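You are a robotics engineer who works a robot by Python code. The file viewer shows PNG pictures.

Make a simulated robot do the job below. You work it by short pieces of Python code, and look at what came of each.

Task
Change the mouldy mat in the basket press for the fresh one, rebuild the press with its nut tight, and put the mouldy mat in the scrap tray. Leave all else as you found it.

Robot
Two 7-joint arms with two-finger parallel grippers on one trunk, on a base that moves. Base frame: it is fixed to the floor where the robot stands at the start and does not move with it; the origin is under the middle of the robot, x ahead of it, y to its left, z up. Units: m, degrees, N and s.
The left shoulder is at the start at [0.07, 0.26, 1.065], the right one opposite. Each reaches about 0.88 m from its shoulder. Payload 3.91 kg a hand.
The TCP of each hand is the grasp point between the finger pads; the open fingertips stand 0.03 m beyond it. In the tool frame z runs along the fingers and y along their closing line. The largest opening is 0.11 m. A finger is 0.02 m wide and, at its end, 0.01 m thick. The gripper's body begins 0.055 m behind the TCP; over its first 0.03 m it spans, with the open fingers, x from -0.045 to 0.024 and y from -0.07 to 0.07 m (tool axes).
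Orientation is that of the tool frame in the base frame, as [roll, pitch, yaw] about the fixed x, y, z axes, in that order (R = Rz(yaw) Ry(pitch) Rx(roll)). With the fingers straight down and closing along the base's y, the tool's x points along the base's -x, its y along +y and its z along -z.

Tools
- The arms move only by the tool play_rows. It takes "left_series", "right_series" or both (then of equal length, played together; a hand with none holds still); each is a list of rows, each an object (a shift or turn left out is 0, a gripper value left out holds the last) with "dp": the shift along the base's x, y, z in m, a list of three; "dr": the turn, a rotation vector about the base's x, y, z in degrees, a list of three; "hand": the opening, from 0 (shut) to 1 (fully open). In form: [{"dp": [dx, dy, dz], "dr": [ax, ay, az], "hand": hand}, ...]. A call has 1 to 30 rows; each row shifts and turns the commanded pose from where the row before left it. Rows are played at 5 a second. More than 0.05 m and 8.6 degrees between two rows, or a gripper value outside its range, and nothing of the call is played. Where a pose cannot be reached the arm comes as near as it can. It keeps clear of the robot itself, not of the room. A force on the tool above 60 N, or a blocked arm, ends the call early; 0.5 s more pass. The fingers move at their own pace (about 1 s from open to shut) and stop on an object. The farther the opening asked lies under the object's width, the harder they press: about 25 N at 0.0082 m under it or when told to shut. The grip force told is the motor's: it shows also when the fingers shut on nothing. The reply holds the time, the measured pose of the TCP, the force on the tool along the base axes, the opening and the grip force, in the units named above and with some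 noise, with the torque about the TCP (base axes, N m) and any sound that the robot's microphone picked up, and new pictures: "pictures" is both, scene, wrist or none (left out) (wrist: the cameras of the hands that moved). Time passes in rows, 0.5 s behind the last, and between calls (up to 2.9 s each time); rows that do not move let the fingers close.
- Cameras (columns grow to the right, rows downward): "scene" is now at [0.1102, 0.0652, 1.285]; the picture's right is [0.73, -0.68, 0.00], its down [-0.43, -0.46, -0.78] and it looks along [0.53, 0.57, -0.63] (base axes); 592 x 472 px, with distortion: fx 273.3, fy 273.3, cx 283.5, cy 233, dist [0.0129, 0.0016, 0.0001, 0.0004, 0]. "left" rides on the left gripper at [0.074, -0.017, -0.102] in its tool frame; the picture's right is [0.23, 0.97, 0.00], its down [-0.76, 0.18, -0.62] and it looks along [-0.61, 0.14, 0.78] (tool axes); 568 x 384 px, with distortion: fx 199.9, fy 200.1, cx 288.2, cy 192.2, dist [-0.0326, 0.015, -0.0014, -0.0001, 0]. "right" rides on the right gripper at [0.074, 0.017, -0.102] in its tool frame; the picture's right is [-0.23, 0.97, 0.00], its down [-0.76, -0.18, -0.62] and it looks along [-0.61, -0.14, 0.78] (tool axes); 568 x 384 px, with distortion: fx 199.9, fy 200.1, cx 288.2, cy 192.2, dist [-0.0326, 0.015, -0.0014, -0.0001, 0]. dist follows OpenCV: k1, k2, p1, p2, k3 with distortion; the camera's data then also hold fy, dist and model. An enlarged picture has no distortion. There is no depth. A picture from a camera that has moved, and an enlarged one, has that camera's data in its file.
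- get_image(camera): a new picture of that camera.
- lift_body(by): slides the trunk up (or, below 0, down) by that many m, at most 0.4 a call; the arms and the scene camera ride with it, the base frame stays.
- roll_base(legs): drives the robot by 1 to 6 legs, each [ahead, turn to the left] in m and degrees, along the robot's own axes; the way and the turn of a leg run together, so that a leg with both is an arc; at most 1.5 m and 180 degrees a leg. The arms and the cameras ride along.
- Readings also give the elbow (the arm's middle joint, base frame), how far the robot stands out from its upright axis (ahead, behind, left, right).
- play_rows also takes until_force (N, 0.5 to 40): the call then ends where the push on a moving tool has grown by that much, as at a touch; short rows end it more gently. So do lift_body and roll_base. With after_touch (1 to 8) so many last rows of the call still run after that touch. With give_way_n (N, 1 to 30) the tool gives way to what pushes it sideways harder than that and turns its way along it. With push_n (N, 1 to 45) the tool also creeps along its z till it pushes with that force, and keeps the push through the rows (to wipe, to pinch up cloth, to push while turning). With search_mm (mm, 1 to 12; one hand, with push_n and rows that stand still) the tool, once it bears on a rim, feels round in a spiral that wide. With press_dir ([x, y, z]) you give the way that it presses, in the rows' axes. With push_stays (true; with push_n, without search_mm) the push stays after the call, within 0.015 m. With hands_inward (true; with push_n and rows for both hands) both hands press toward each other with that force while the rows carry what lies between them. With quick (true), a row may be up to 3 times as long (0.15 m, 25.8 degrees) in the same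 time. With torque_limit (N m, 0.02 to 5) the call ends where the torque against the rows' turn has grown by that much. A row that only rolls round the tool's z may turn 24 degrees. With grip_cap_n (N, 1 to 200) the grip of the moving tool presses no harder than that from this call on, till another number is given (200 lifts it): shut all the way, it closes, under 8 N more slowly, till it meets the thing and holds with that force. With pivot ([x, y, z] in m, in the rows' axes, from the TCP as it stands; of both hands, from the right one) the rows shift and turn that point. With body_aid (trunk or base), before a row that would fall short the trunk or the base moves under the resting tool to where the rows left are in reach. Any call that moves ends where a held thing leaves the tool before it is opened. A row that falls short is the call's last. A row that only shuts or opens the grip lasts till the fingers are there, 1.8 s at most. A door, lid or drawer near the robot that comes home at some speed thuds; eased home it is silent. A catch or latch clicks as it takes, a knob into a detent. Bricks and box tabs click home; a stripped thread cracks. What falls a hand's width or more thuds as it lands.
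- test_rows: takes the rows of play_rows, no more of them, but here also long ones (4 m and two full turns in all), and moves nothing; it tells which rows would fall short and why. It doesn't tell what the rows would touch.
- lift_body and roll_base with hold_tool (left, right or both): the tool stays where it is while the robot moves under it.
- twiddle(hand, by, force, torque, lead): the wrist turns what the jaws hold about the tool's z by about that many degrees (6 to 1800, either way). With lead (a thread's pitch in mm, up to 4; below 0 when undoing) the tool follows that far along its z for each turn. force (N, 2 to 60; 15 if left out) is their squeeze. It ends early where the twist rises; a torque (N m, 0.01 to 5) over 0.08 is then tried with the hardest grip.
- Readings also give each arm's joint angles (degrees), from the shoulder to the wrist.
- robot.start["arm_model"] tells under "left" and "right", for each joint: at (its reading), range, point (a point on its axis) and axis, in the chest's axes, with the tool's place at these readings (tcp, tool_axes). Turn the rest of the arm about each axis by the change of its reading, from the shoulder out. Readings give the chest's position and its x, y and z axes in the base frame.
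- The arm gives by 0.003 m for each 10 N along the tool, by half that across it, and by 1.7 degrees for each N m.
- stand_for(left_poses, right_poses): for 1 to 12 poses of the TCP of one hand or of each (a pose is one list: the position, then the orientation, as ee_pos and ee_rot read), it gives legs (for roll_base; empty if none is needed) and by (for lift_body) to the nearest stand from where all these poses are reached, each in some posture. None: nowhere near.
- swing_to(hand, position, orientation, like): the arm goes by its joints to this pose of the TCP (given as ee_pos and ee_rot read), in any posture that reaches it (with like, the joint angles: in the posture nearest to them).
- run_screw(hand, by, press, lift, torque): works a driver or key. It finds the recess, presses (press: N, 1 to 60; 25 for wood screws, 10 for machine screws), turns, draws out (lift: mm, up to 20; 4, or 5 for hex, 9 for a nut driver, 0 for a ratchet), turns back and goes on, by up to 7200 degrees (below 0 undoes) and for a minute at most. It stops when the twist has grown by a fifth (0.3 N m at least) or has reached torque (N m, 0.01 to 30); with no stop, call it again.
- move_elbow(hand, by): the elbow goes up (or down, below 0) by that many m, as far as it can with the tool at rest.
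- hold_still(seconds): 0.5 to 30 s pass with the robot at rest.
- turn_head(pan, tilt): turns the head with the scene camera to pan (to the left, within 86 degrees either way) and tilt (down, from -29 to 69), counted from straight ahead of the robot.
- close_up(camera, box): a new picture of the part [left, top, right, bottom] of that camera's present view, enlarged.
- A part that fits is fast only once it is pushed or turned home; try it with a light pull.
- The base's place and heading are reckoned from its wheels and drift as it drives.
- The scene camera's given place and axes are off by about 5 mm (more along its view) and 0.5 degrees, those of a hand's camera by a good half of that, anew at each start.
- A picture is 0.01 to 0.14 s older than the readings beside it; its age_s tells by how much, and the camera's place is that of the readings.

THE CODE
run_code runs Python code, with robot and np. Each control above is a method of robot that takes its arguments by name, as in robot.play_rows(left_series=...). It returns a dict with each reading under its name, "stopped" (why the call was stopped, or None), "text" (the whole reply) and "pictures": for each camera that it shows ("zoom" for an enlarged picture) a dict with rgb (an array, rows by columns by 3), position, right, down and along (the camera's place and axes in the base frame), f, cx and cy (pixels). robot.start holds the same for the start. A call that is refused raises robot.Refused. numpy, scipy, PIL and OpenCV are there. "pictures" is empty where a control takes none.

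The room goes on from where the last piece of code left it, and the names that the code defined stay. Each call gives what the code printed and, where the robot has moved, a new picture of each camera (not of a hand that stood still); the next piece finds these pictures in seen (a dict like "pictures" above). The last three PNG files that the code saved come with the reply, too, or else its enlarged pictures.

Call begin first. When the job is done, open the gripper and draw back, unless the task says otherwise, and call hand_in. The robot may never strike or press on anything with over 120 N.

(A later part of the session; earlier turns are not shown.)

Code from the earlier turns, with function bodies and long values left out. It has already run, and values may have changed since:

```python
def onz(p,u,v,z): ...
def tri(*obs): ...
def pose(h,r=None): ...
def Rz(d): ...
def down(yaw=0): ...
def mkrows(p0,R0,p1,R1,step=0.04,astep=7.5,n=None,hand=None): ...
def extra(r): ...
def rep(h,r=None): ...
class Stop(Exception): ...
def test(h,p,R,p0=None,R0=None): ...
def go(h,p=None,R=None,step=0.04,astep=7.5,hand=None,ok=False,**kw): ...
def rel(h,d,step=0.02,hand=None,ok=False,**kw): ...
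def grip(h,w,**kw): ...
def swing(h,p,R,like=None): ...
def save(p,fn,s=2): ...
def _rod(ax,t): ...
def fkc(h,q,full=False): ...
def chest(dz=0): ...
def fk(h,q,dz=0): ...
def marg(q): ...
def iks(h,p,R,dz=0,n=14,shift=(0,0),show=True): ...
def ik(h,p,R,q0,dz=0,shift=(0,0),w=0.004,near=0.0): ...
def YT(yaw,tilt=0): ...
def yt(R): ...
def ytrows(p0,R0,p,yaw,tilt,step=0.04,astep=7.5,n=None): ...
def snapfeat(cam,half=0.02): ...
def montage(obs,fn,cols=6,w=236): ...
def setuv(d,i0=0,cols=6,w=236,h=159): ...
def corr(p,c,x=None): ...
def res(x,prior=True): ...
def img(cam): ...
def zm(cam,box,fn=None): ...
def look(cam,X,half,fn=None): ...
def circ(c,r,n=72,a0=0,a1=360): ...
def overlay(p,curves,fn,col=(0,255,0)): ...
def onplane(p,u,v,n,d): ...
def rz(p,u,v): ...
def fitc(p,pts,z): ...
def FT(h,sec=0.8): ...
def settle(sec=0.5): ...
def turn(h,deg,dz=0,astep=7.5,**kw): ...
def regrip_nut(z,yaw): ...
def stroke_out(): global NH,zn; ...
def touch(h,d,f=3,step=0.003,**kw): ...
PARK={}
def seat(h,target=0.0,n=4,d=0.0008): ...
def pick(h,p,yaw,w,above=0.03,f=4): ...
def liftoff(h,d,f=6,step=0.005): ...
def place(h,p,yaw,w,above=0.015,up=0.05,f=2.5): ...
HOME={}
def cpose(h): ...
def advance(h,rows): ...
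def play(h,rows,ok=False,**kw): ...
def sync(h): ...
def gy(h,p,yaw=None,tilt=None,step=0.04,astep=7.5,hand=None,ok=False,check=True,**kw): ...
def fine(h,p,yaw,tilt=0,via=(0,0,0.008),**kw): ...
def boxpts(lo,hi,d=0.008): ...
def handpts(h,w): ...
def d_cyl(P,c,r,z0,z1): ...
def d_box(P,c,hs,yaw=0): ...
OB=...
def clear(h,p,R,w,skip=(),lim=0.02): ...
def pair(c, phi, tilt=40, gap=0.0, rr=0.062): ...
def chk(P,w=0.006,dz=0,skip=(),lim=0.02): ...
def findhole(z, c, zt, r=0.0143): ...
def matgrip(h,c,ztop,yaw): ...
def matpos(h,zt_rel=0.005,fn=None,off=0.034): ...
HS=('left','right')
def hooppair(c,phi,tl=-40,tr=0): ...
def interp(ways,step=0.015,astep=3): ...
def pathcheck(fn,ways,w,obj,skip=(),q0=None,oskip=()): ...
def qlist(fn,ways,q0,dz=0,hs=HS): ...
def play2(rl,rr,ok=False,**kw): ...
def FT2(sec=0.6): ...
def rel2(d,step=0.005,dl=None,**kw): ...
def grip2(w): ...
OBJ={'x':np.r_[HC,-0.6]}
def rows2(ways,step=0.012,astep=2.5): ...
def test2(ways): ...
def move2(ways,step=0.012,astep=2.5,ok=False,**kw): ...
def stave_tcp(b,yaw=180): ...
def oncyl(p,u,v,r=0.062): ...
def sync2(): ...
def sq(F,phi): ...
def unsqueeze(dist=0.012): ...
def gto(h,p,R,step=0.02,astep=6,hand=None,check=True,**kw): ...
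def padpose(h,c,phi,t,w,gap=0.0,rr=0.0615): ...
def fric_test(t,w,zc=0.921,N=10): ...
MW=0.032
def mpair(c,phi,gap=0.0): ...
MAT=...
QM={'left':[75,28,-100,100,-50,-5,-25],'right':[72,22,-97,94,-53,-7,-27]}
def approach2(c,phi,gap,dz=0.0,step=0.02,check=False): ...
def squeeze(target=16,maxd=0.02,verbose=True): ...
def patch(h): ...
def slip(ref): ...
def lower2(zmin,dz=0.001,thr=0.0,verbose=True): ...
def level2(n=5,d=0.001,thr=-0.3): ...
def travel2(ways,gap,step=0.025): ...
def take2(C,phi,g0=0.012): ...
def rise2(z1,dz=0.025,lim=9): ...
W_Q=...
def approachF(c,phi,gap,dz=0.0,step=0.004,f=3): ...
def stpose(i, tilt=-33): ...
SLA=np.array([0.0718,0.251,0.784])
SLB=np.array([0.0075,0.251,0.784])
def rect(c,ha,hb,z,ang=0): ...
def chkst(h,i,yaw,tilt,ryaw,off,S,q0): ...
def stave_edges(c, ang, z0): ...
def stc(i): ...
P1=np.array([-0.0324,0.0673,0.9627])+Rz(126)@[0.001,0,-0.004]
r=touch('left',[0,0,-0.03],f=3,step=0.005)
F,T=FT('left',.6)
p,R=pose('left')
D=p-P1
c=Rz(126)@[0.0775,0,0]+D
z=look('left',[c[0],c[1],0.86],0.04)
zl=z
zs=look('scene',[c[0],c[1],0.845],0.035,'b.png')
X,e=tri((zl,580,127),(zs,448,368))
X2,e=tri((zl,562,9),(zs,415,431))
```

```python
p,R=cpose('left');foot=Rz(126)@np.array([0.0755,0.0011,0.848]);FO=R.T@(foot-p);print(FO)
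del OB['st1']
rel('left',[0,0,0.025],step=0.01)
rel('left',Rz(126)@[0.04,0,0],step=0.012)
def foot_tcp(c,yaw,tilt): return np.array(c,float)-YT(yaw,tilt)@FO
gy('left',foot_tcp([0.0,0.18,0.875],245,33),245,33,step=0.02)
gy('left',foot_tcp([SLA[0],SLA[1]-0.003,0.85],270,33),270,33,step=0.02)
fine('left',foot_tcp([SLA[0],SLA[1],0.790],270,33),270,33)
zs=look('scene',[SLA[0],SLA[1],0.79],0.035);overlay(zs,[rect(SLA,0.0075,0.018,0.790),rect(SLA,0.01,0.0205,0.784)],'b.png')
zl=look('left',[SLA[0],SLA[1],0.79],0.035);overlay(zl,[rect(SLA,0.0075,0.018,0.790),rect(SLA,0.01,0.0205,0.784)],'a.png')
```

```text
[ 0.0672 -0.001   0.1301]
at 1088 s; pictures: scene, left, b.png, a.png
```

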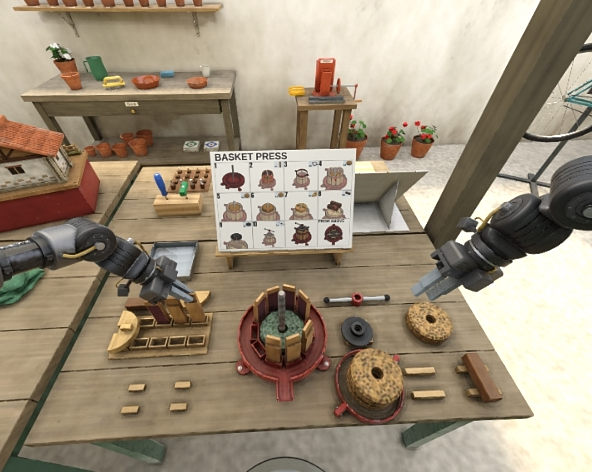

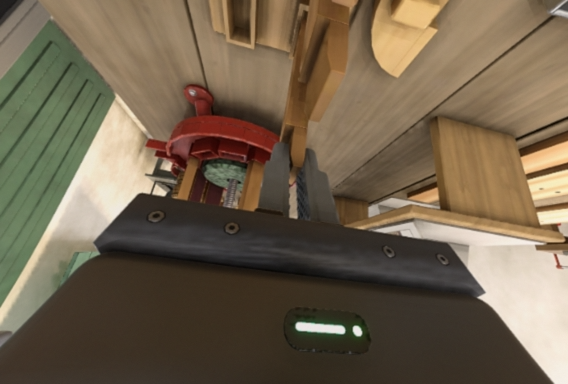

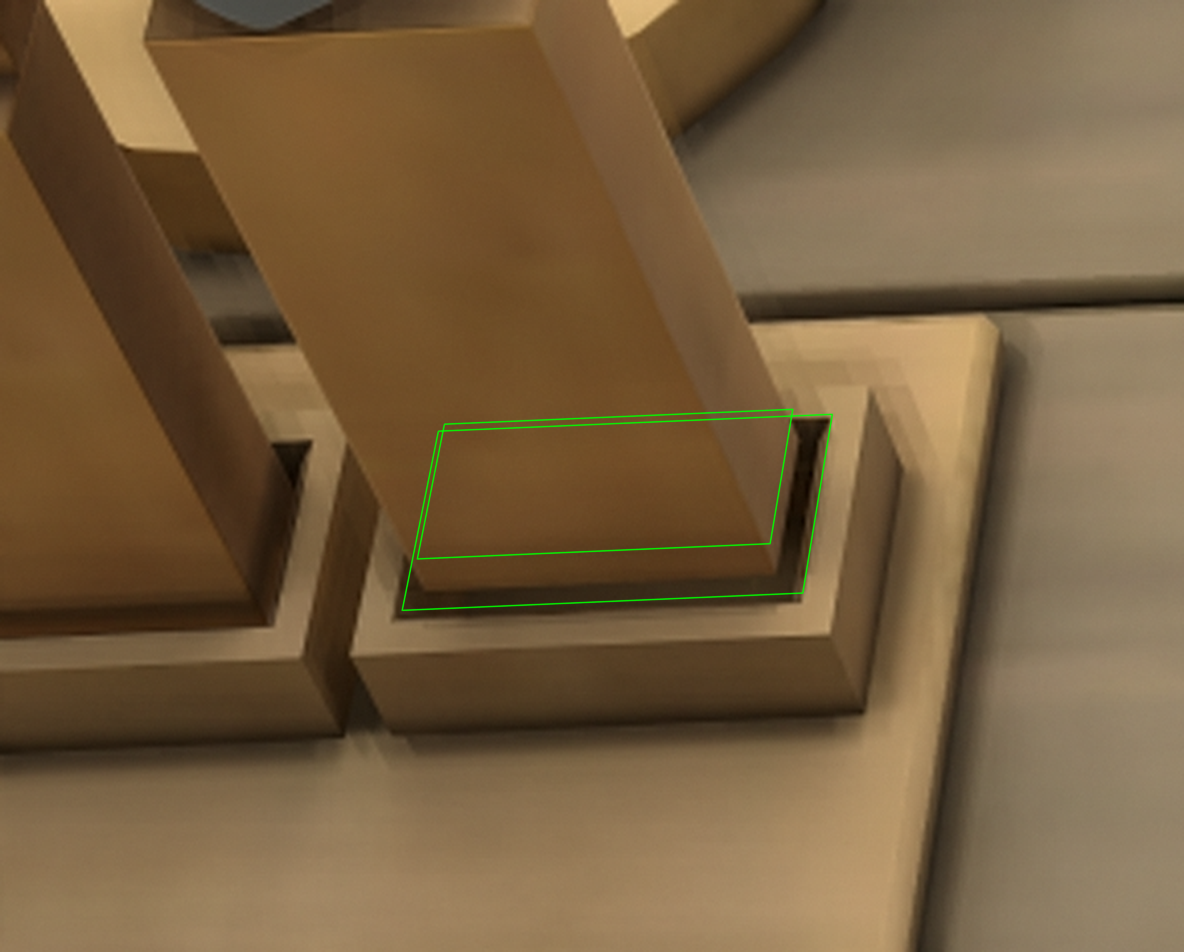

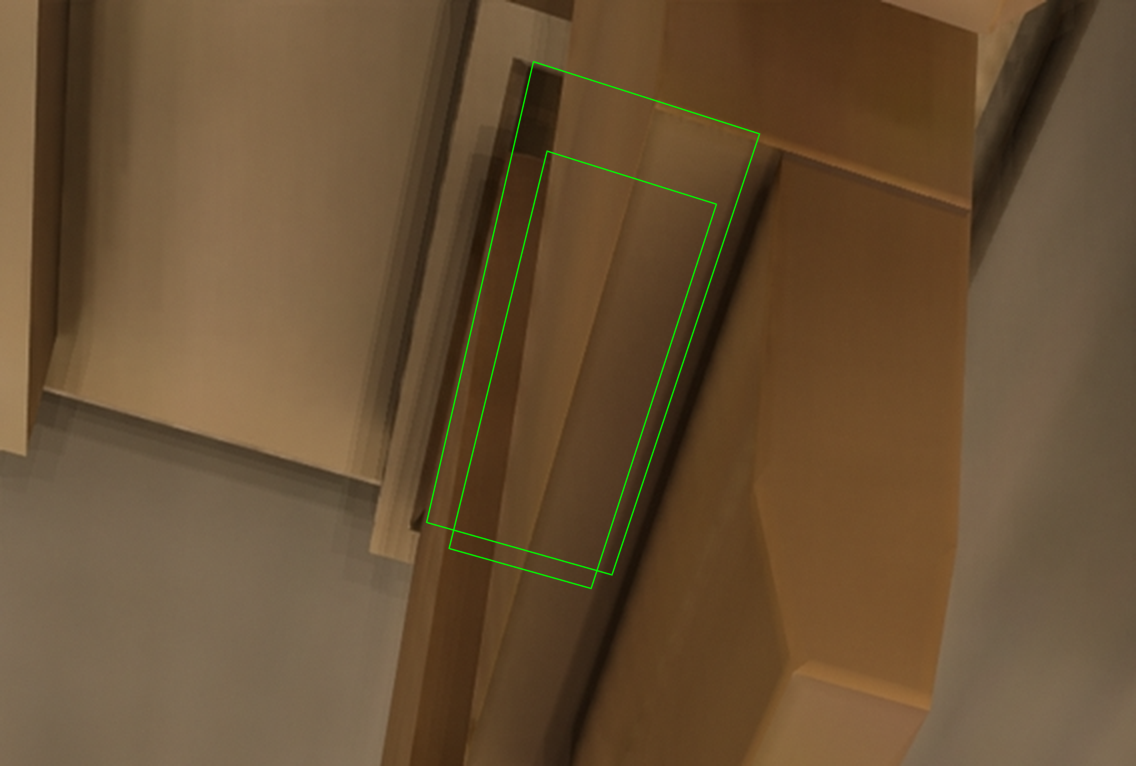

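```python
rel('left',[0.0025,0.001,0],step=0.002);settle()
zs=look('scene',[SLA[0],SLA[1],0.79],0.035,'b.png')
p0=cpose('left')[0]
r=touch('left',[0,0,-0.028],f=2.5,step=0.002)
print(r['stopped'],pose('left')[0]-p0,pose('left')[0]);print(FT('left',.5))
zs=look('scene',[SLA[0],SLA[1],0.83],0.09,'a.png')
```

```text
stopped in row 12 (left hand): the force on the tool changed by as much as was asked; the commanded pose now lies on the row's line, as far along as the tool got [ 0.0005  0.0008 -0.0198] [0.0758 0.2672 0.9159]
(array([-0.0317, -0.0948,  0.2   ]), array([ 0.0538,  0.0347, -0.01  ]))
at 1093 s; pictures: scene, left, b.png, a.png
```

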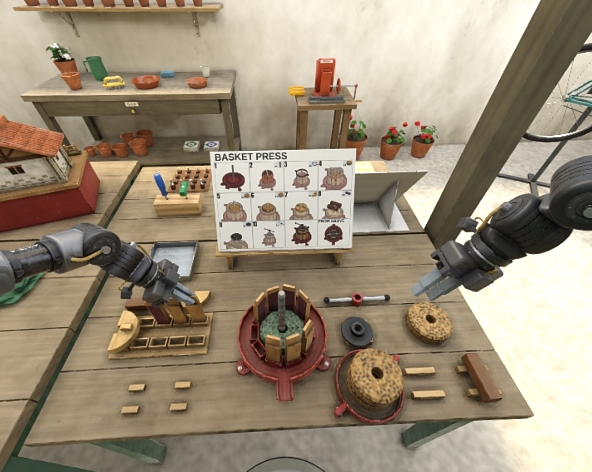

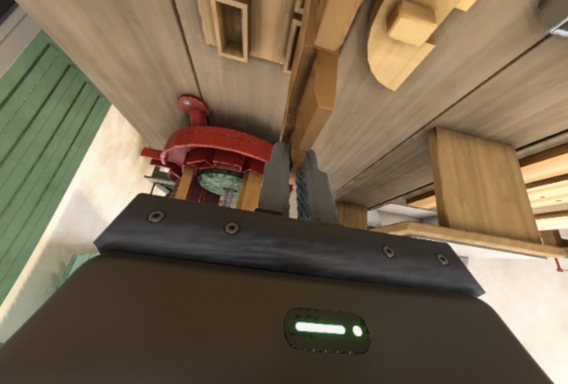

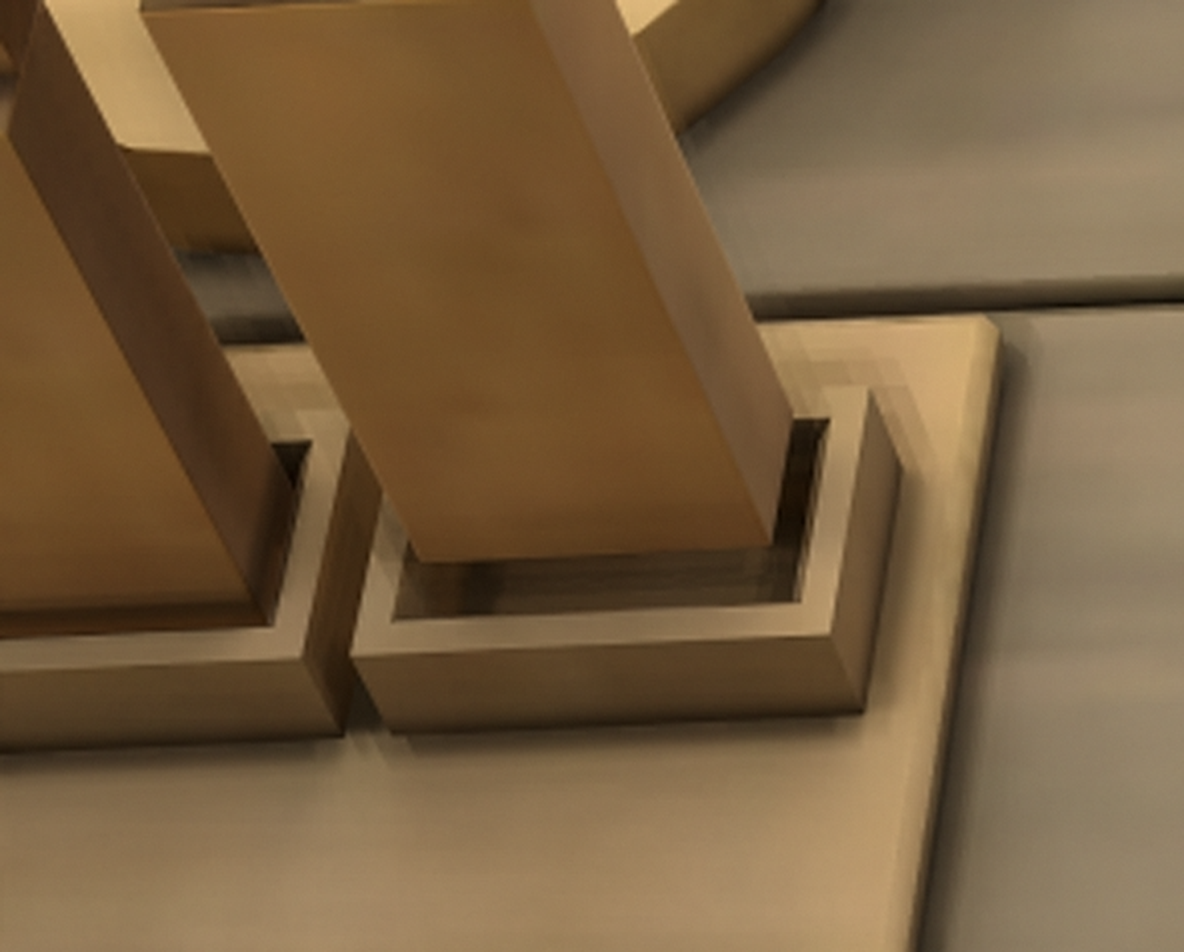

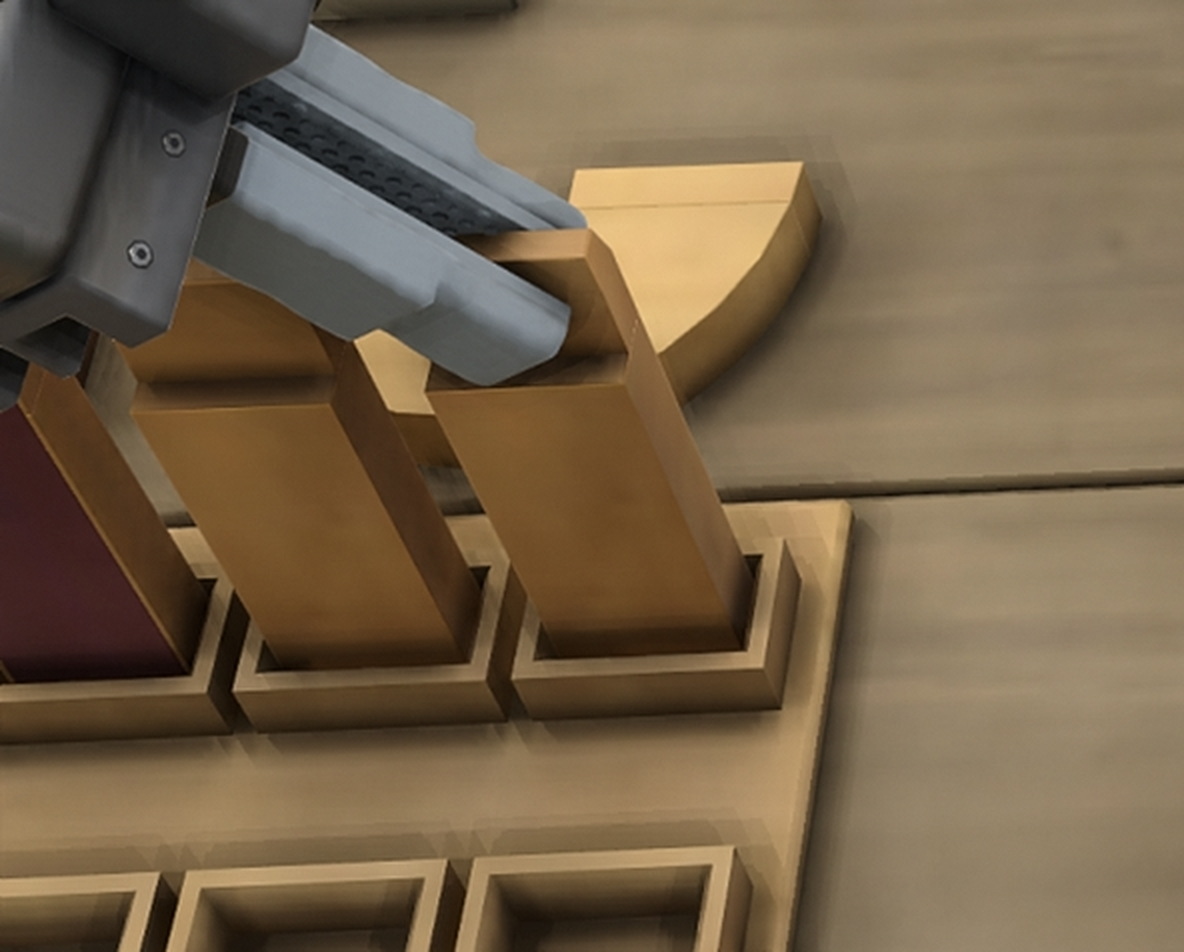

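```python
PARK['st1']=pose('left')
grip('left',0.024);rel('left',[0,0,0.04],step=0.01)
OB['rs1']=lambda P:d_box(P,np.array([0.071,0.251,0.838]),np.array([0.0075,0.018,0.068]))
gy('left',[0.0,0.20,1.08],220,0,step=0.03)
gy('left',[-0.07,0.05,1.09],170,-25,step=0.03)
P4=stpose(4)[0]+Rz(234)@[0.0005,0,-0.004];print(P4,clear('left',P4,YT(144,-33),0.022,skip=('st4','hoop')))
gy('left',P4+[0,0,0.11],144,-33,step=0.025)
fine('left',P4+[0,0,0.035],144,-33,hand=0.022)
def stc(i): return (Rz(90+36*i)@[0.0769,0,0])[:2]
z=look('left',[*stc(4),0.92],0.05);overlay(z,stave_edges(stc(4),234,0.811),'a.png')
z=look('scene',[*stc(4),0.89],0.08);overlay(z,stave_edges(stc(4),234,0.811),'b.png')
```

```text
[-0.0543 -0.052   0.9587] [(0.004, 'fing', 'st3'), (0.012, 'body', 'spindle')]
at 1105 s; pictures: scene, left, a.png, b.png
```

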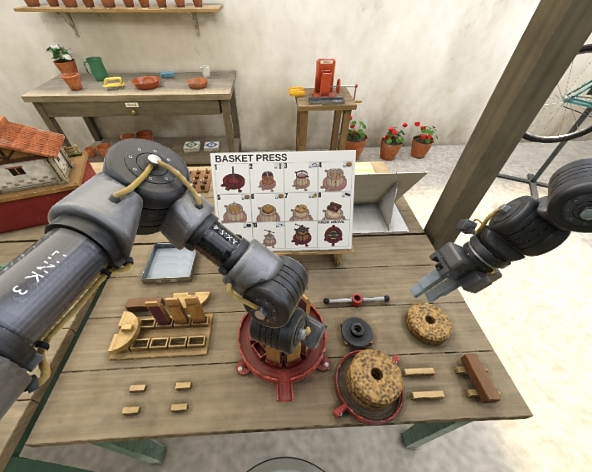

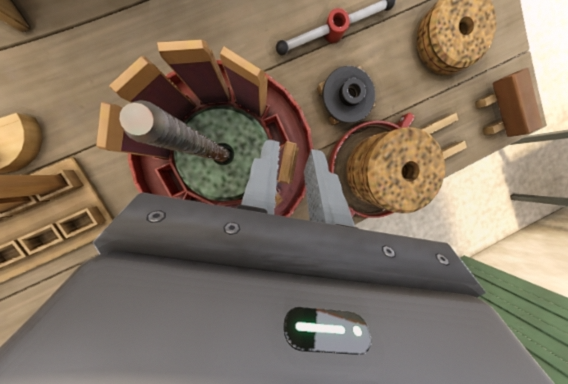

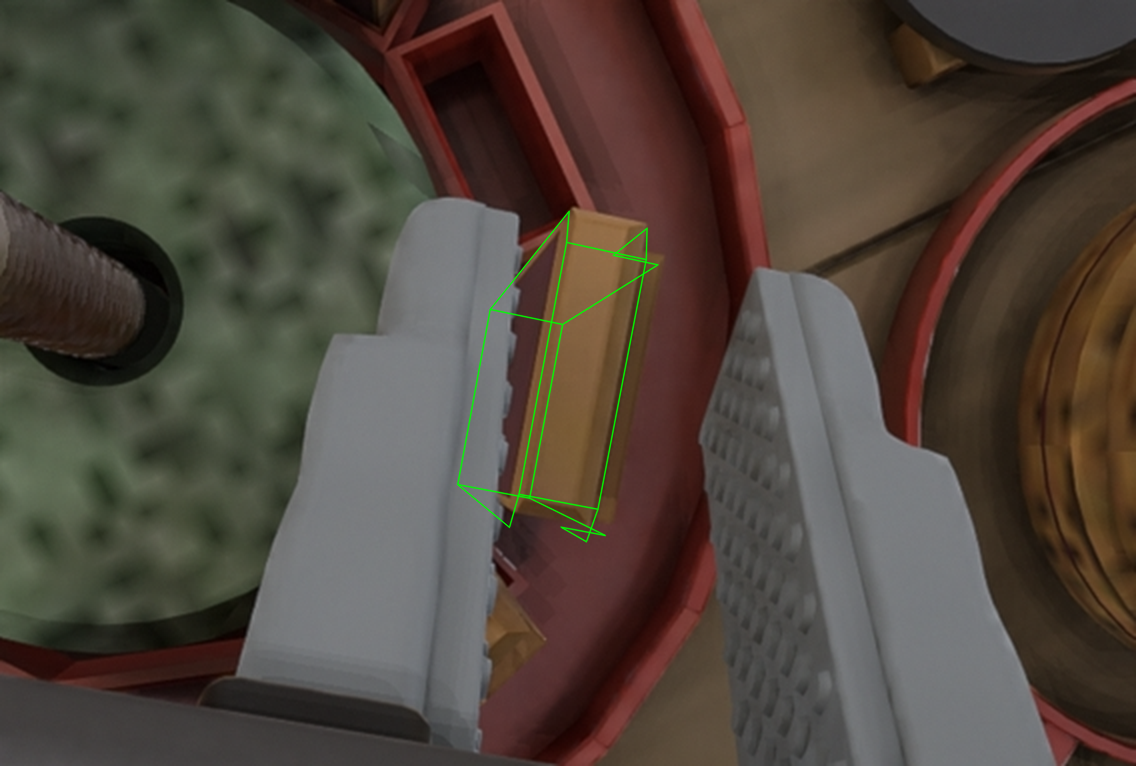

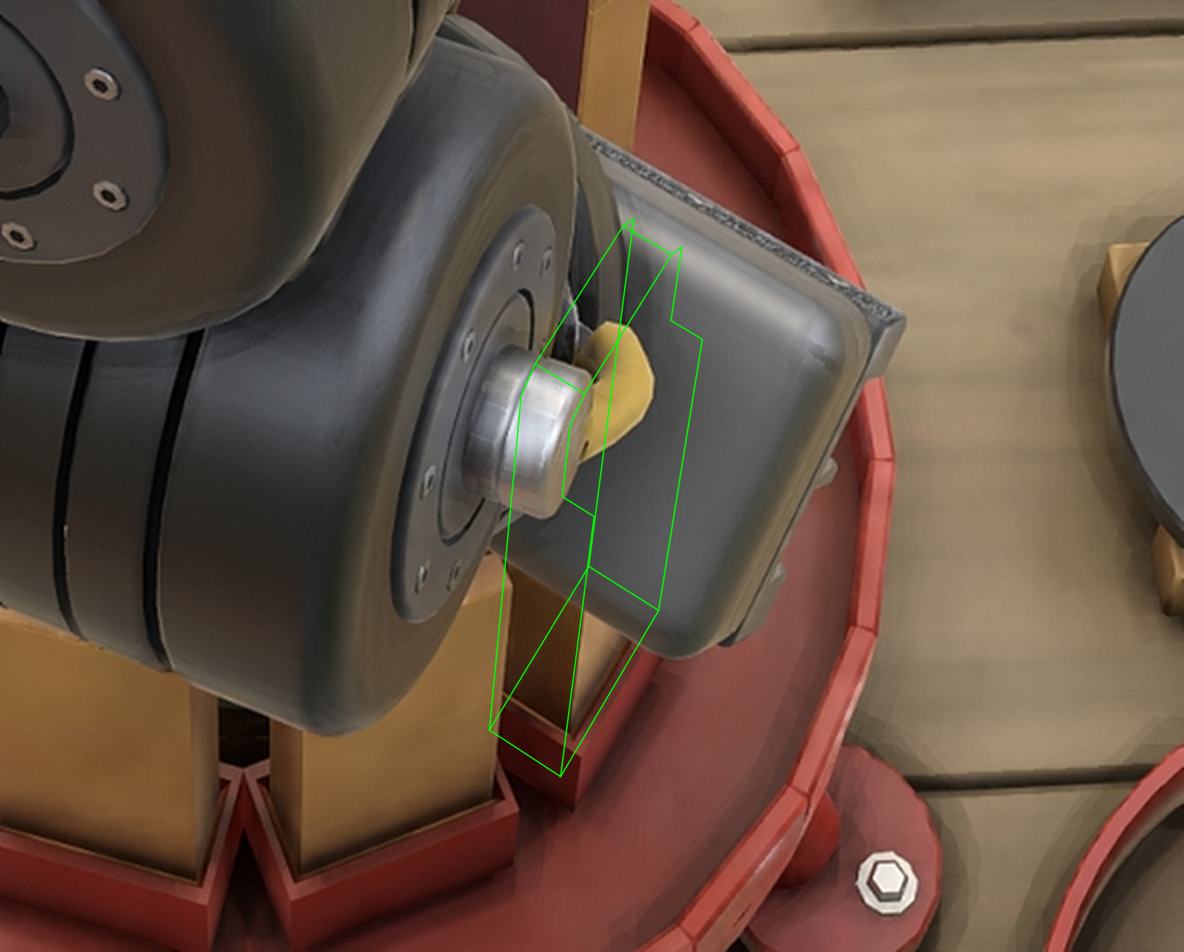

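```python
P4=P4+YT(144)[:,0]*0.001+[0,0,0.001]
gy('left',P4+[0,0,0.03],144,-33);settle();sync('left')
r=touch('left',[0,0,-0.03],f=3,step=0.005)
if r['stopped']: rep('left');raise Stop('touch')
settle();sync('left');gy('left',P4,144,-33,check=False)
grip('left',0);F,T=FT('left',.6);print(F.round(1),T.round(2));rep('left')
HOME['st4']=cpose('left')
p,R=cpose('left');FO4=R.T@(np.array([*stc(4),0.813])+YT(144)[:,0]*0.001-p);print(FO4)
liftoff('left',0.035)
del OB['st4']
FO=FO4
rel('left',[0,0,0.125],step=0.015)   # foot at 0.973, over the other staves
gy('left',foot_tcp([-0.10,-0.03,0.975],144,-33),144,-33,step=0.02)
gy('left',foot_tcp([-0.10,0.08,0.975],130,-33),130,-33,step=0.02)
gy('left',foot_tcp([-0.02,0.22,0.92],95,-33),95,-33,step=0.02)
gy('left',foot_tcp([SLB[0],SLB[1],0.85],90,-33),90,-33,step=0.02)
fine('left',foot_tcp([SLB[0],SLB[1],0.790],90,-33),90,-33)
zs=look('scene',[SLB[0],SLB[1],0.79],0.035);overlay(zs,[rect(SLB,0.0075,0.018,0.790),rect(SLB,0.01,0.0205,0.784)],'b.png')
```

```text
[-1.3 -0.7 -0.4] [-0.01  0.01 -0.01]
left p [-0.0535 -0.0519  0.9599] z [ 0.441 -0.325 -0.837] y [-0.589 -0.808  0.003] F [-1.3 -0.7 -0.4] T [-0.01  0.01 -0.01] open 0.0081 grip 25.1 q [86.0, -5.1, -125.4, 108.8, -47.4, -46.5, -17.8]
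[-0.0687  0.0029  0.1303]
lifted [ 0.   0.3 -0.9] [0.   0.01 0.04] 0.0081
Traceback (most recent call last):
  File "code120", line 15, in <module>
    gy('left',foot_tcp([-0.10,0.08,0.975],130,-33),130,-33,step=0.02)
    ~~^^^^^^^^^^^^^^^^^^^^^^^^^^^^^^^^^^^^^^^^^^^^^^^^^^^^^^^^^^^^^^^
  File "code50", line 33, in gy
    if 'every row is in reach' not in t['text']: raise Stop(t['text'])
                                                 ^^^^^^^^^^^^^^^^^^^^^
Stop: left hand would fall short: row 4, 5, 6 (row 4: joint 3, 4 at its end (1 is at the shoulder); short by 0.01 m and 1.0 degrees; the last pose is in reach with the trunk moved by 0.05 m; with body_aid the robot looks for a place from which the rows are in reach)
at 1117 s; pictures: scene, left
```

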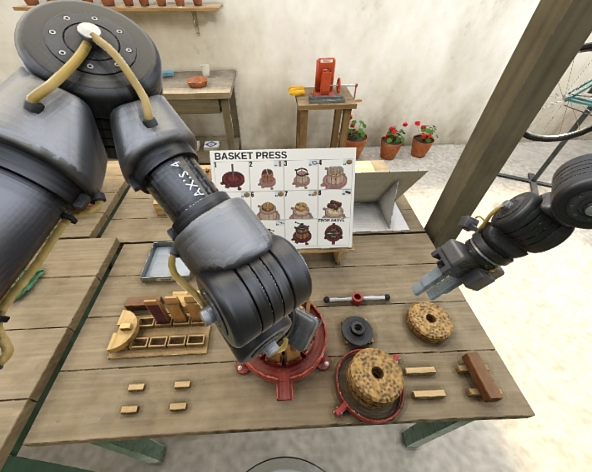

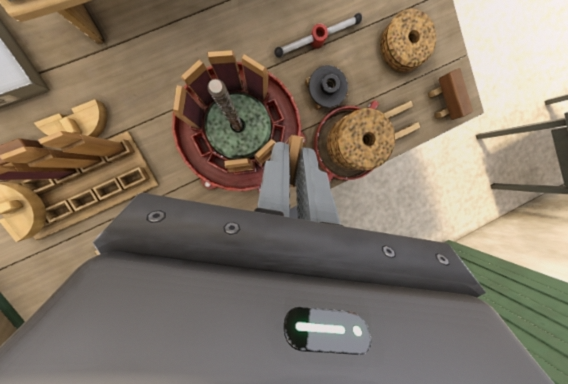

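```python
gy('left',foot_tcp([-0.055,0.0,0.975],144,-33),144,-33,step=0.02)
gy('left',foot_tcp([-0.04,0.12,0.975],140,-33),140,-33,step=0.02)
gy('left',foot_tcp([0.0,0.20,0.90],115,-33),115,-33,step=0.02)
gy('left',foot_tcp([SLB[0],SLB[1],0.85],90,-33),90,-33,step=0.02)
fine('left',foot_tcp([SLB[0],SLB[1],0.790],90,-33),90,-33)
zs=look('scene',[SLB[0],SLB[1],0.79],0.035);overlay(zs,[rect(SLB,0.0075,0.018,0.790),rect(SLB,0.01,0.0205,0.784)],'b.png')
```

```text
at 1127 s; pictures: scene, left, b.png
```

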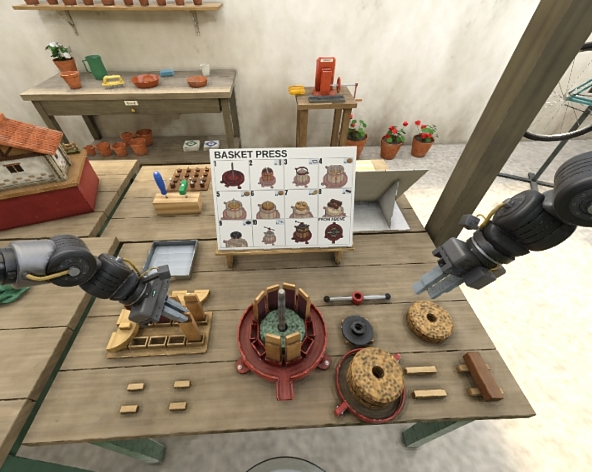

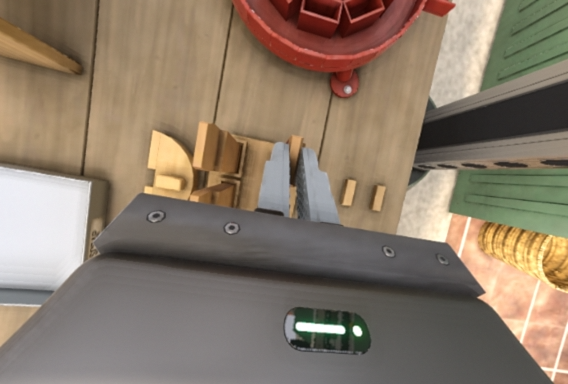

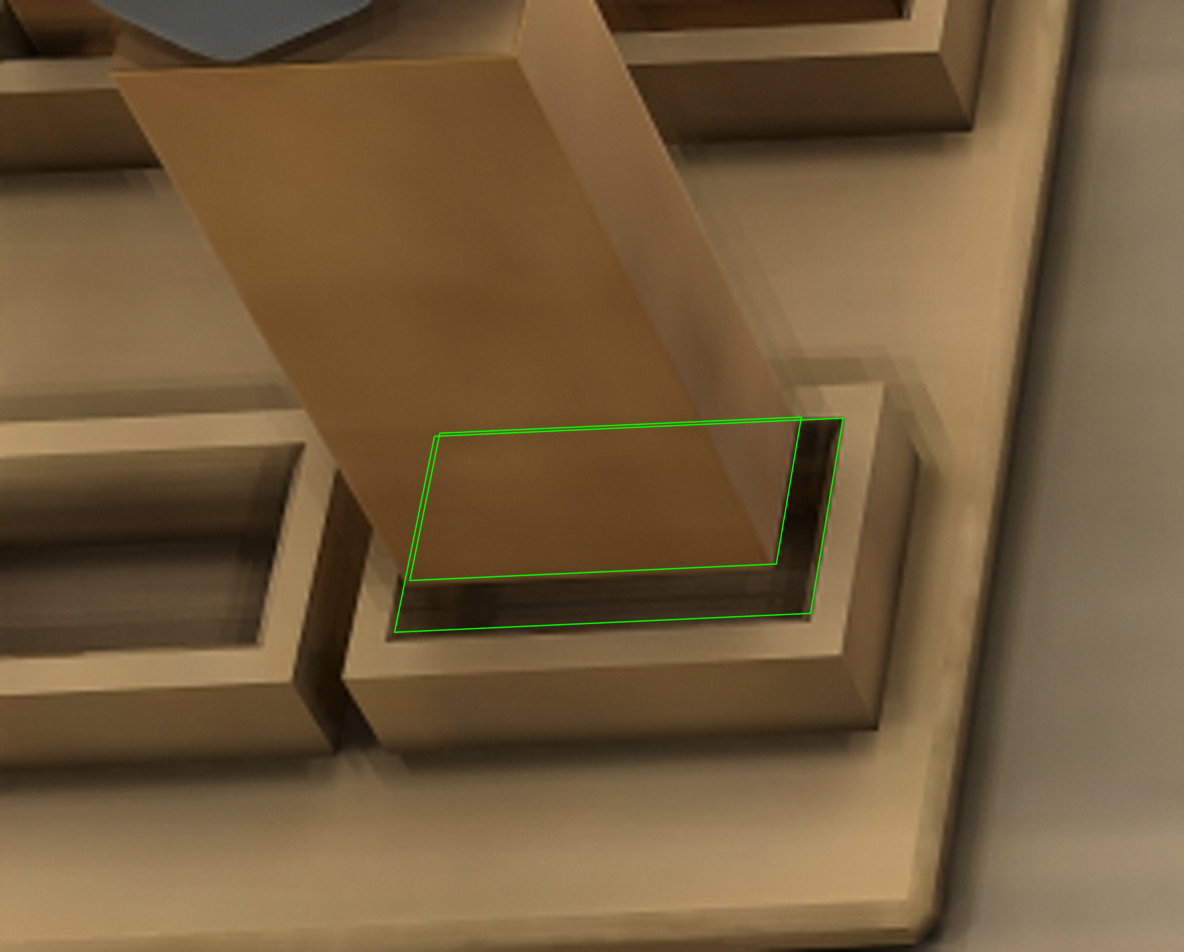

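```python
p0=cpose('left')[0]
r=touch('left',[0,0,-0.028],f=2.5,step=0.002)
d=pose('left')[0]-p0;print(r['stopped'],d,pose('left')[0]);print(FT('left',.5))
if not r['stopped'] or d[2]>-0.016: raise Stop('not in')
PARK['st4']=pose('left')
grip('left',0.024);rel('left',[0,0,0.04],step=0.01)
OB['rs4']=lambda P:d_box(P,np.array([0.007,0.251,0.838]),np.array([0.0075,0.018,0.068]))
gy('left',[0.0,0.22,1.06],130,-10,step=0.03)
MT=27
fn=lambda c,phi:{h:padpose(h,np.array(c)+Rz(phi)@[-0.004,0,0],phi,27,MW,0.0) for h in HS}
pathcheck(fn,[[0,0,0.839,0]]+W_Q,MW,MAT,q0=QM,skip=('hoop',),oskip=('spindle','pan','Qb','table','st2','st3','st6','st7','st8','st9'))
for t in (32,36):
  fn=lambda c,phi:{h:padpose(h,np.array(c)+Rz(phi)@[-0.004,0,0],phi,t,MW,0.0) for h in HS}
  print(t);pathcheck(fn,[[0,0,0.839,0]]+W_Q,MW,MAT,q0=QM,skip=('hoop','pan','spindle'),oskip=('spindle','pan','Qb','table','st2','st3','st6','st7','st8','st9'))
```

```text
stopped in row 11 (left hand): the force on the tool changed by as much as was asked; the commanded pose now lies on the row's line, as far along as the tool got [-0.0001  0.0015 -0.0195] [0.0103 0.2659 0.9172]
(array([-0.2528,  0.19  ,  0.6   ]), array([-0.0158, -0.0158,  0.02  ]))
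joint margins {'left': 14.3778456575792, 'right': 5.999566144809545}
   ('left', 'body', 'st9') (0.002, [0.0, 0.0, 0.84, 0.0])
   ('right', 'body', 'st6') (0.002, [0.0, 0.0, 0.84, 0.0])
   ('left', 'body', 'spindle') (0.011, [0.0, 0.0, 0.84, 0.0])
   ('right', 'body', 'spindle') (0.011, [0.0, 0.0, 0.84, 0.0])
   ('left', 'fing', 'spindle') (0.015, [0.0, 0.0, 0.84, 0.0])
   ('right', 'fing', 'spindle') (0.015, [0.0, 0.0, 0.84, 0.0])
   ('left', 'fing', 'st9') (0.018, [0.0, 0.0, 0.84, 0.0])
   ('right', 'fing', 'st6') (0.018, [0.0, 0.0, 0.84, 0.0])
   ('left', 'cam', 'st9') (0.022, [0.0, 0.0, 0.84, 0.0])
   ('right', 'cam', 'st6') (0.022, [0.0, 0.0, 0.84, 0.0])
   ('left', 'fing', 'pan') (0.023, [0.0, 0.0, 0.84, 0.0])
   ('right', 'fing', 'pan') (0.023, [0.0, 0.0, 0.84, 0.0])
32
joint margins {'left': 16.255924698885096, 'right': 9.896736006926247}
   ('left', 'body', 'st9') (0.002, [0.0, 0.0, 0.84, 0.0])
   ('right', 'body', 'st6') (0.002, [0.0, 0.0, 0.84, 0.0])
   ('left', 'fing', 'st9') (0.018, [0.0, 0.0, 0.84, 0.0])
   ('right', 'fing', 'st6') (0.018, [0.0, 0.0, 0.84, 0.0])
36
joint margins {'left': 17.68578467466449, 'right': 13.146951595642685}
   ('left', 'body', 'st9') (0.003, [0.0, 0.0, 0.84, 0.0])
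   ('right', 'body', 'st6') (0.003, [0.0, 0.0, 0.84, 0.0])
   ('left', 'fing', 'st9') (0.018, [0.0, 0.0, 0.84, 0.0])
   ('right', 'fing', 'st6') (0.018, [0.0, 0.0, 0.84, 0.0])
at 1134 s; pictures: scene, left
```

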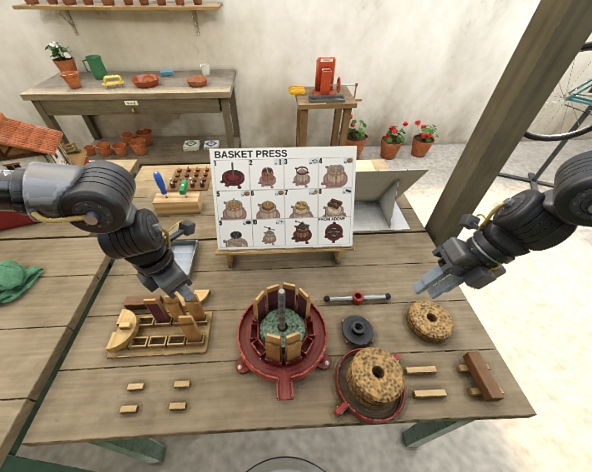

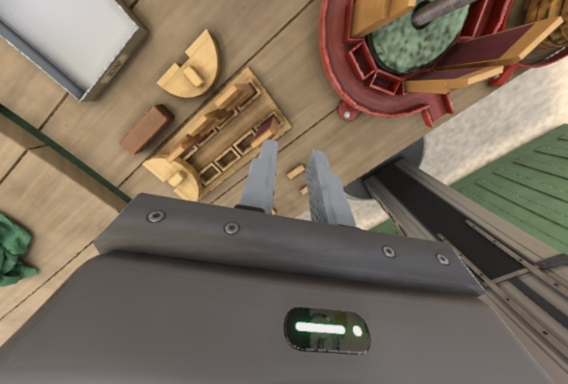

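```python
DA=-0.004
def mpair(c,phi,gap=0.0): return {h:padpose(h,np.array(c,float)+Rz(phi)@[DA,0,0],phi,MT,MW,gap) for h in HS}
z0=look('scene',[0,0,0.88],0.12,'b.png')
P=mpair([0,0,1.05],0,0.04)
gto('left',*P['left'],step=0.025,hand=MW);gto('right',*P['right'],step=0.025,hand=MW)
sync2()
approach2([0,0,0.95],0,0.014,check=True);sync2()
approach2([0,0,0.88],0,0.012,step=0.01);sync2()
approachF([0,0,0.852],0,0.010);sync2()
approachF([0,0,0.841],0,0.008,step=0.003);sync2()
approachF([0,0,0.8395],0,0.005,step=0.002);sync2()
print(FT2());rep('left');rep('right')
for h,s in(('left',1),('right',-1)):
    z=look(h,[0,s*0.064,0.842],0.025)
    overlay(z,[circ([0,0,0.844],0.062),circ([0,0,0.85],0.056)],h+'.png')
```

```text
[array([-0.8, -0.1,  0.5]), array([0. , 0.4, 0. ])]
left p [-0.0036  0.0656  0.8726] z [ 0.001 -0.456 -0.89 ] y [ 0.002 -0.89   0.456] F [-0.8 -0.1  0.5] T [ 0.01 -0.04  0.01] open 0.032 grip 0.1 q [67.2, 24.2, -107.3, 89.1, -37.7, -7.6, -30.4]
right p [-0.0027 -0.0648  0.8726] z [-0.001  0.454 -0.891] y [-0.002 -0.891 -0.454] F [0.  0.4 0. ] T [-0.01 -0.01  0.  ] open 0.0324 grip 0.2 q [64.9, 21.4, -101.2, 84.1, -44.2, -5.4, -37.2]
at 1150 s; pictures: scene, right, left, b.png, left.png, right.png
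```

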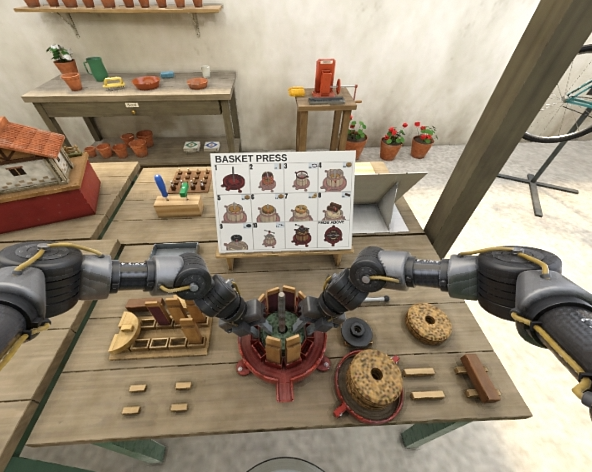

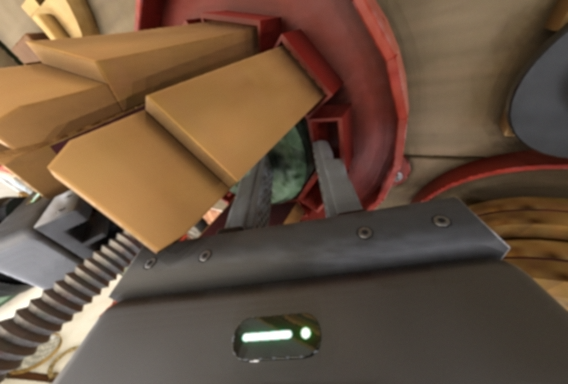

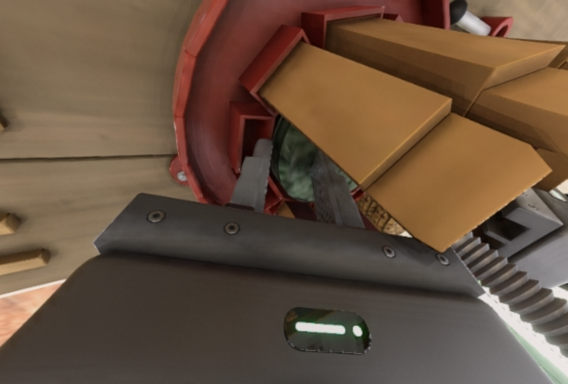

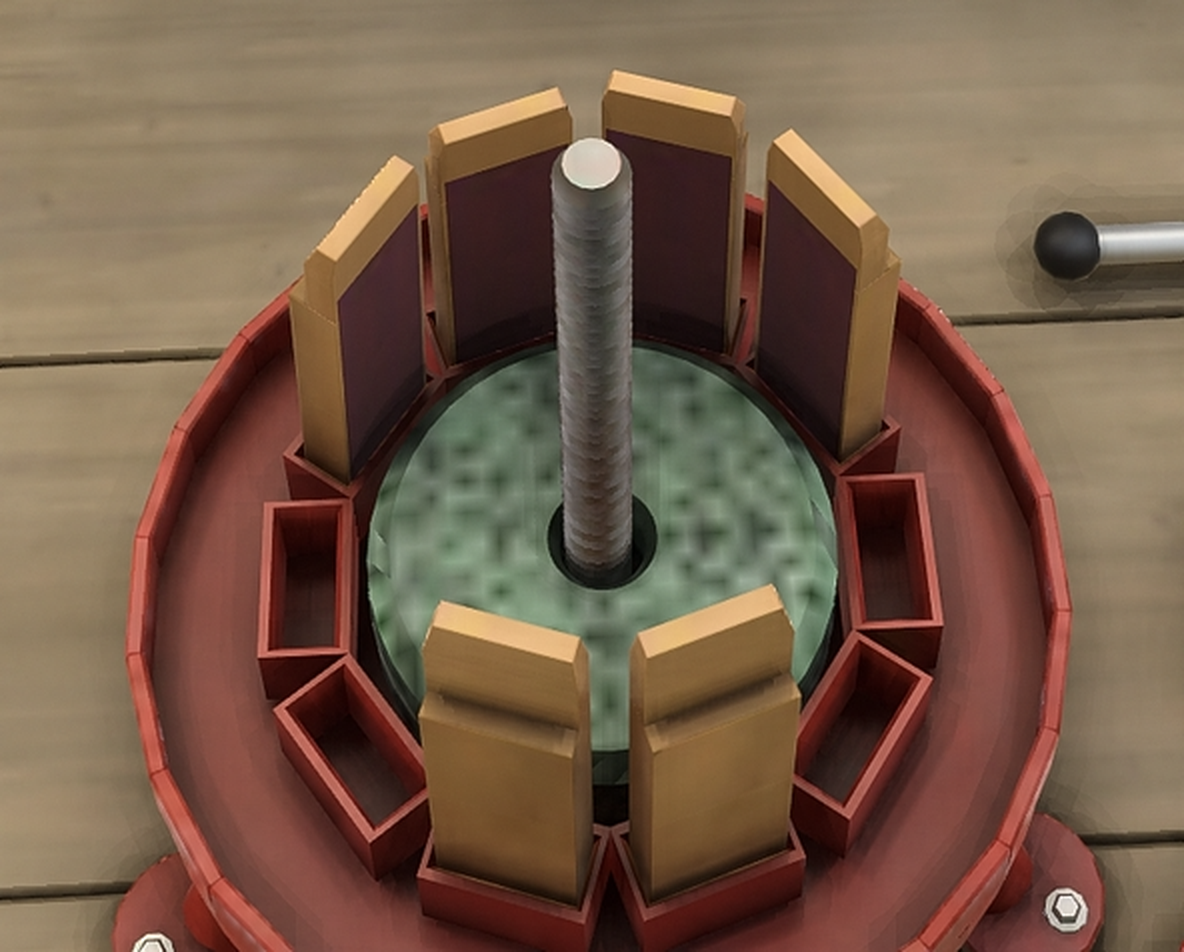

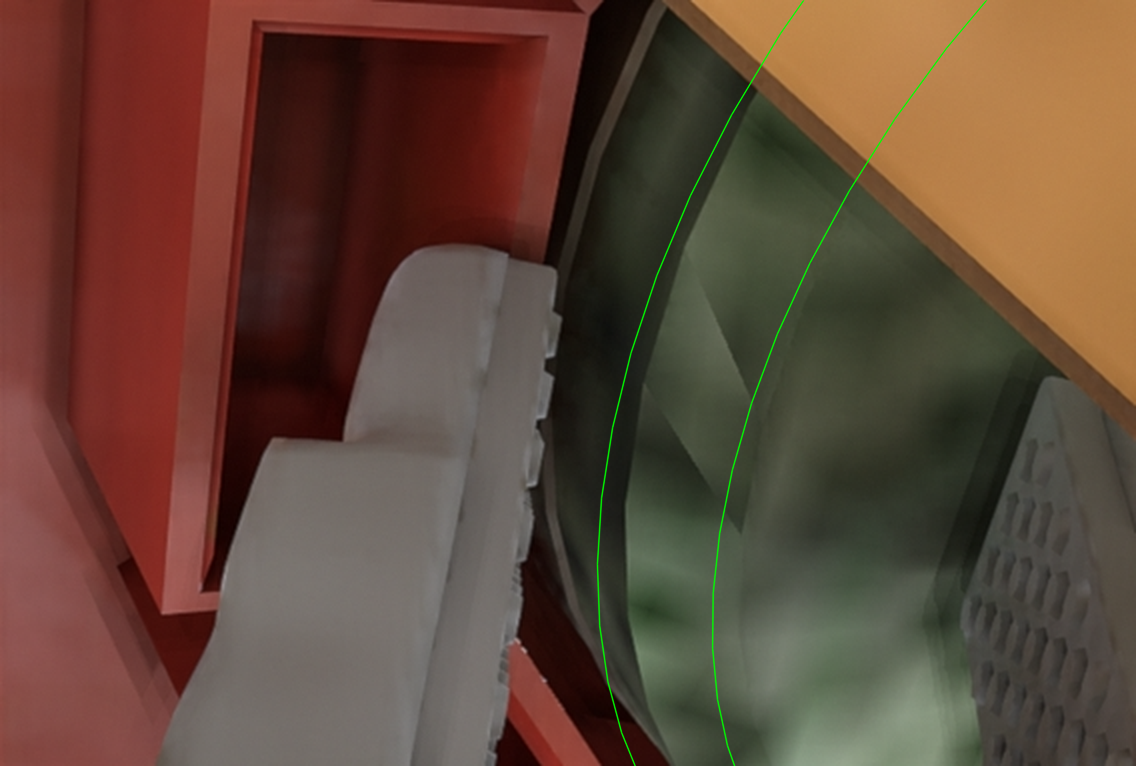

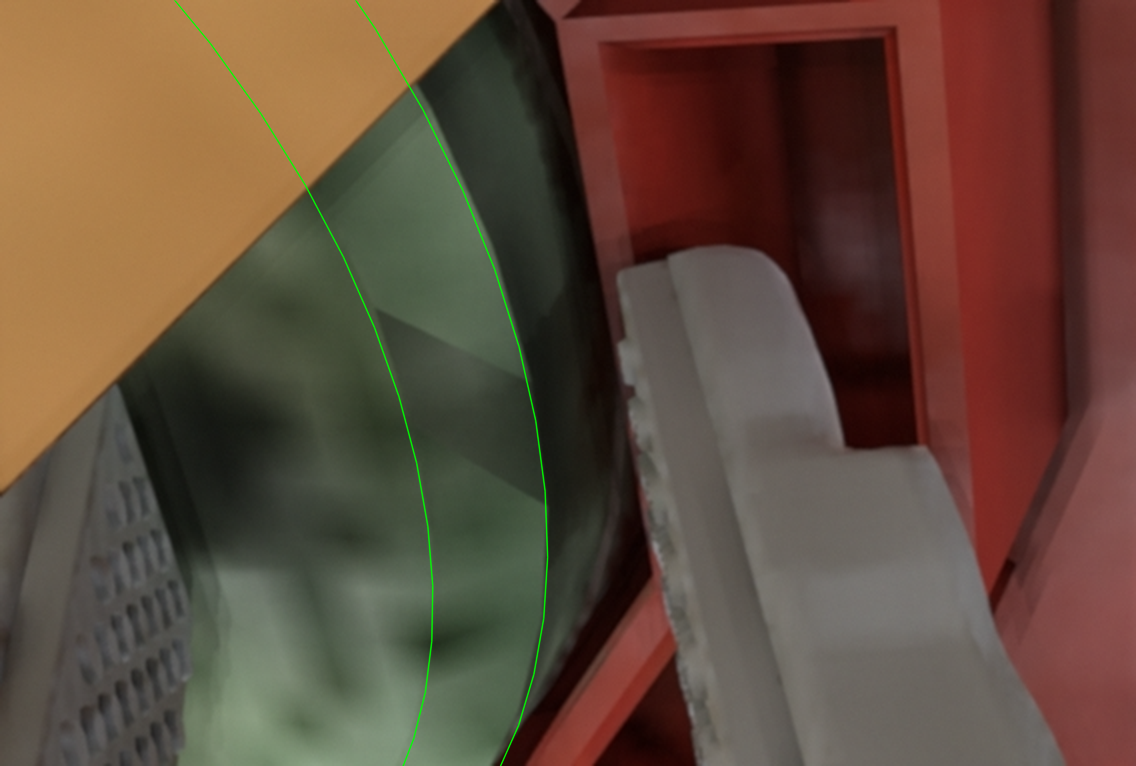

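```python
approachF([0,-0.0005,0.8392],0,0.004,step=0.002);sync2();print(FT2())
OBJ['x']=np.array([0,-0.0005,0.8392,0.])
squeeze(16)
rep('left');rep('right')
x=OBJ['x'].copy();x[2]+=0.006;move2([x],step=0.002);print(FT2());rep('left');rep('right')
x[2]+=0.012;move2([x],step=0.004);print(FT2())
for h,s in(('left',1),('right',-1)):
    z=look(h,[0,s*0.064,x[2]],0.025)
    overlay(z,[circ([0,0,x[2]+0.005],0.062),circ([0,0,x[2]+0.011],0.056)],h+'.png')
```

```text
[array([-0.2,  0.3,  0.7]), array([ 0. , -0.5,  0.6])]
squeezed 13.0 mm [array([ 0.6, 19.2,  5.3]), array([ -1.8, -13.5,   3.7])]
left p [-0.0047  0.0588  0.874 ] z [ 0.004 -0.427 -0.904] y [ 0.    -0.904  0.427] F [ 0.6 19.2  5.3] T [ 0.71 -0.04  0.  ] open 0.0348 grip 8.0 q [67.8, 22.4, -107.3, 88.5, -39.9, -8.6, -28.7]
right p [-0.0041 -0.0592  0.8745] z [-0.002  0.432 -0.902] y [-0.007 -0.902 -0.432] F [ -1.8 -13.5   3.7] T [-0.48  0.04 -0.06] open 0.0347 grip 5.2 q [65.1, 19.9, -101.2, 83.5, -45.4, -6.4, -35.7]
[array([-0.3, 16.1, -2.5]), array([  0.1, -15.4,  -3.2])]
left p [-0.0048  0.0567  0.877 ] z [-0.003 -0.427 -0.904] y [-0.002 -0.904  0.427] F [-0.3 16.1 -2.5] T [0.52 0.02 0.08] open 0.0349 grip 7.0 q [68.2, 22.4, -107.1, 88.9, -40.4, -8.5, -28.3]
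right p [-0.0014 -0.0607  0.8783] z [-0.002  0.431 -0.903] y [-0.007 -0.903 -0.431] F [  0.1 -15.4  -3.2] T [-0.5   0.02 -0.06] open 0.0354 grip 6.7 q [65.5, 20.3, -101.0, 84.5, -46.0, -6.8, -35.2]
[array([-0.7, 16.5, -2.1]), array([ -0. , -15.3,  -1.4])]
at 1163 s; pictures: scene, right, left, left.png, right.png
```

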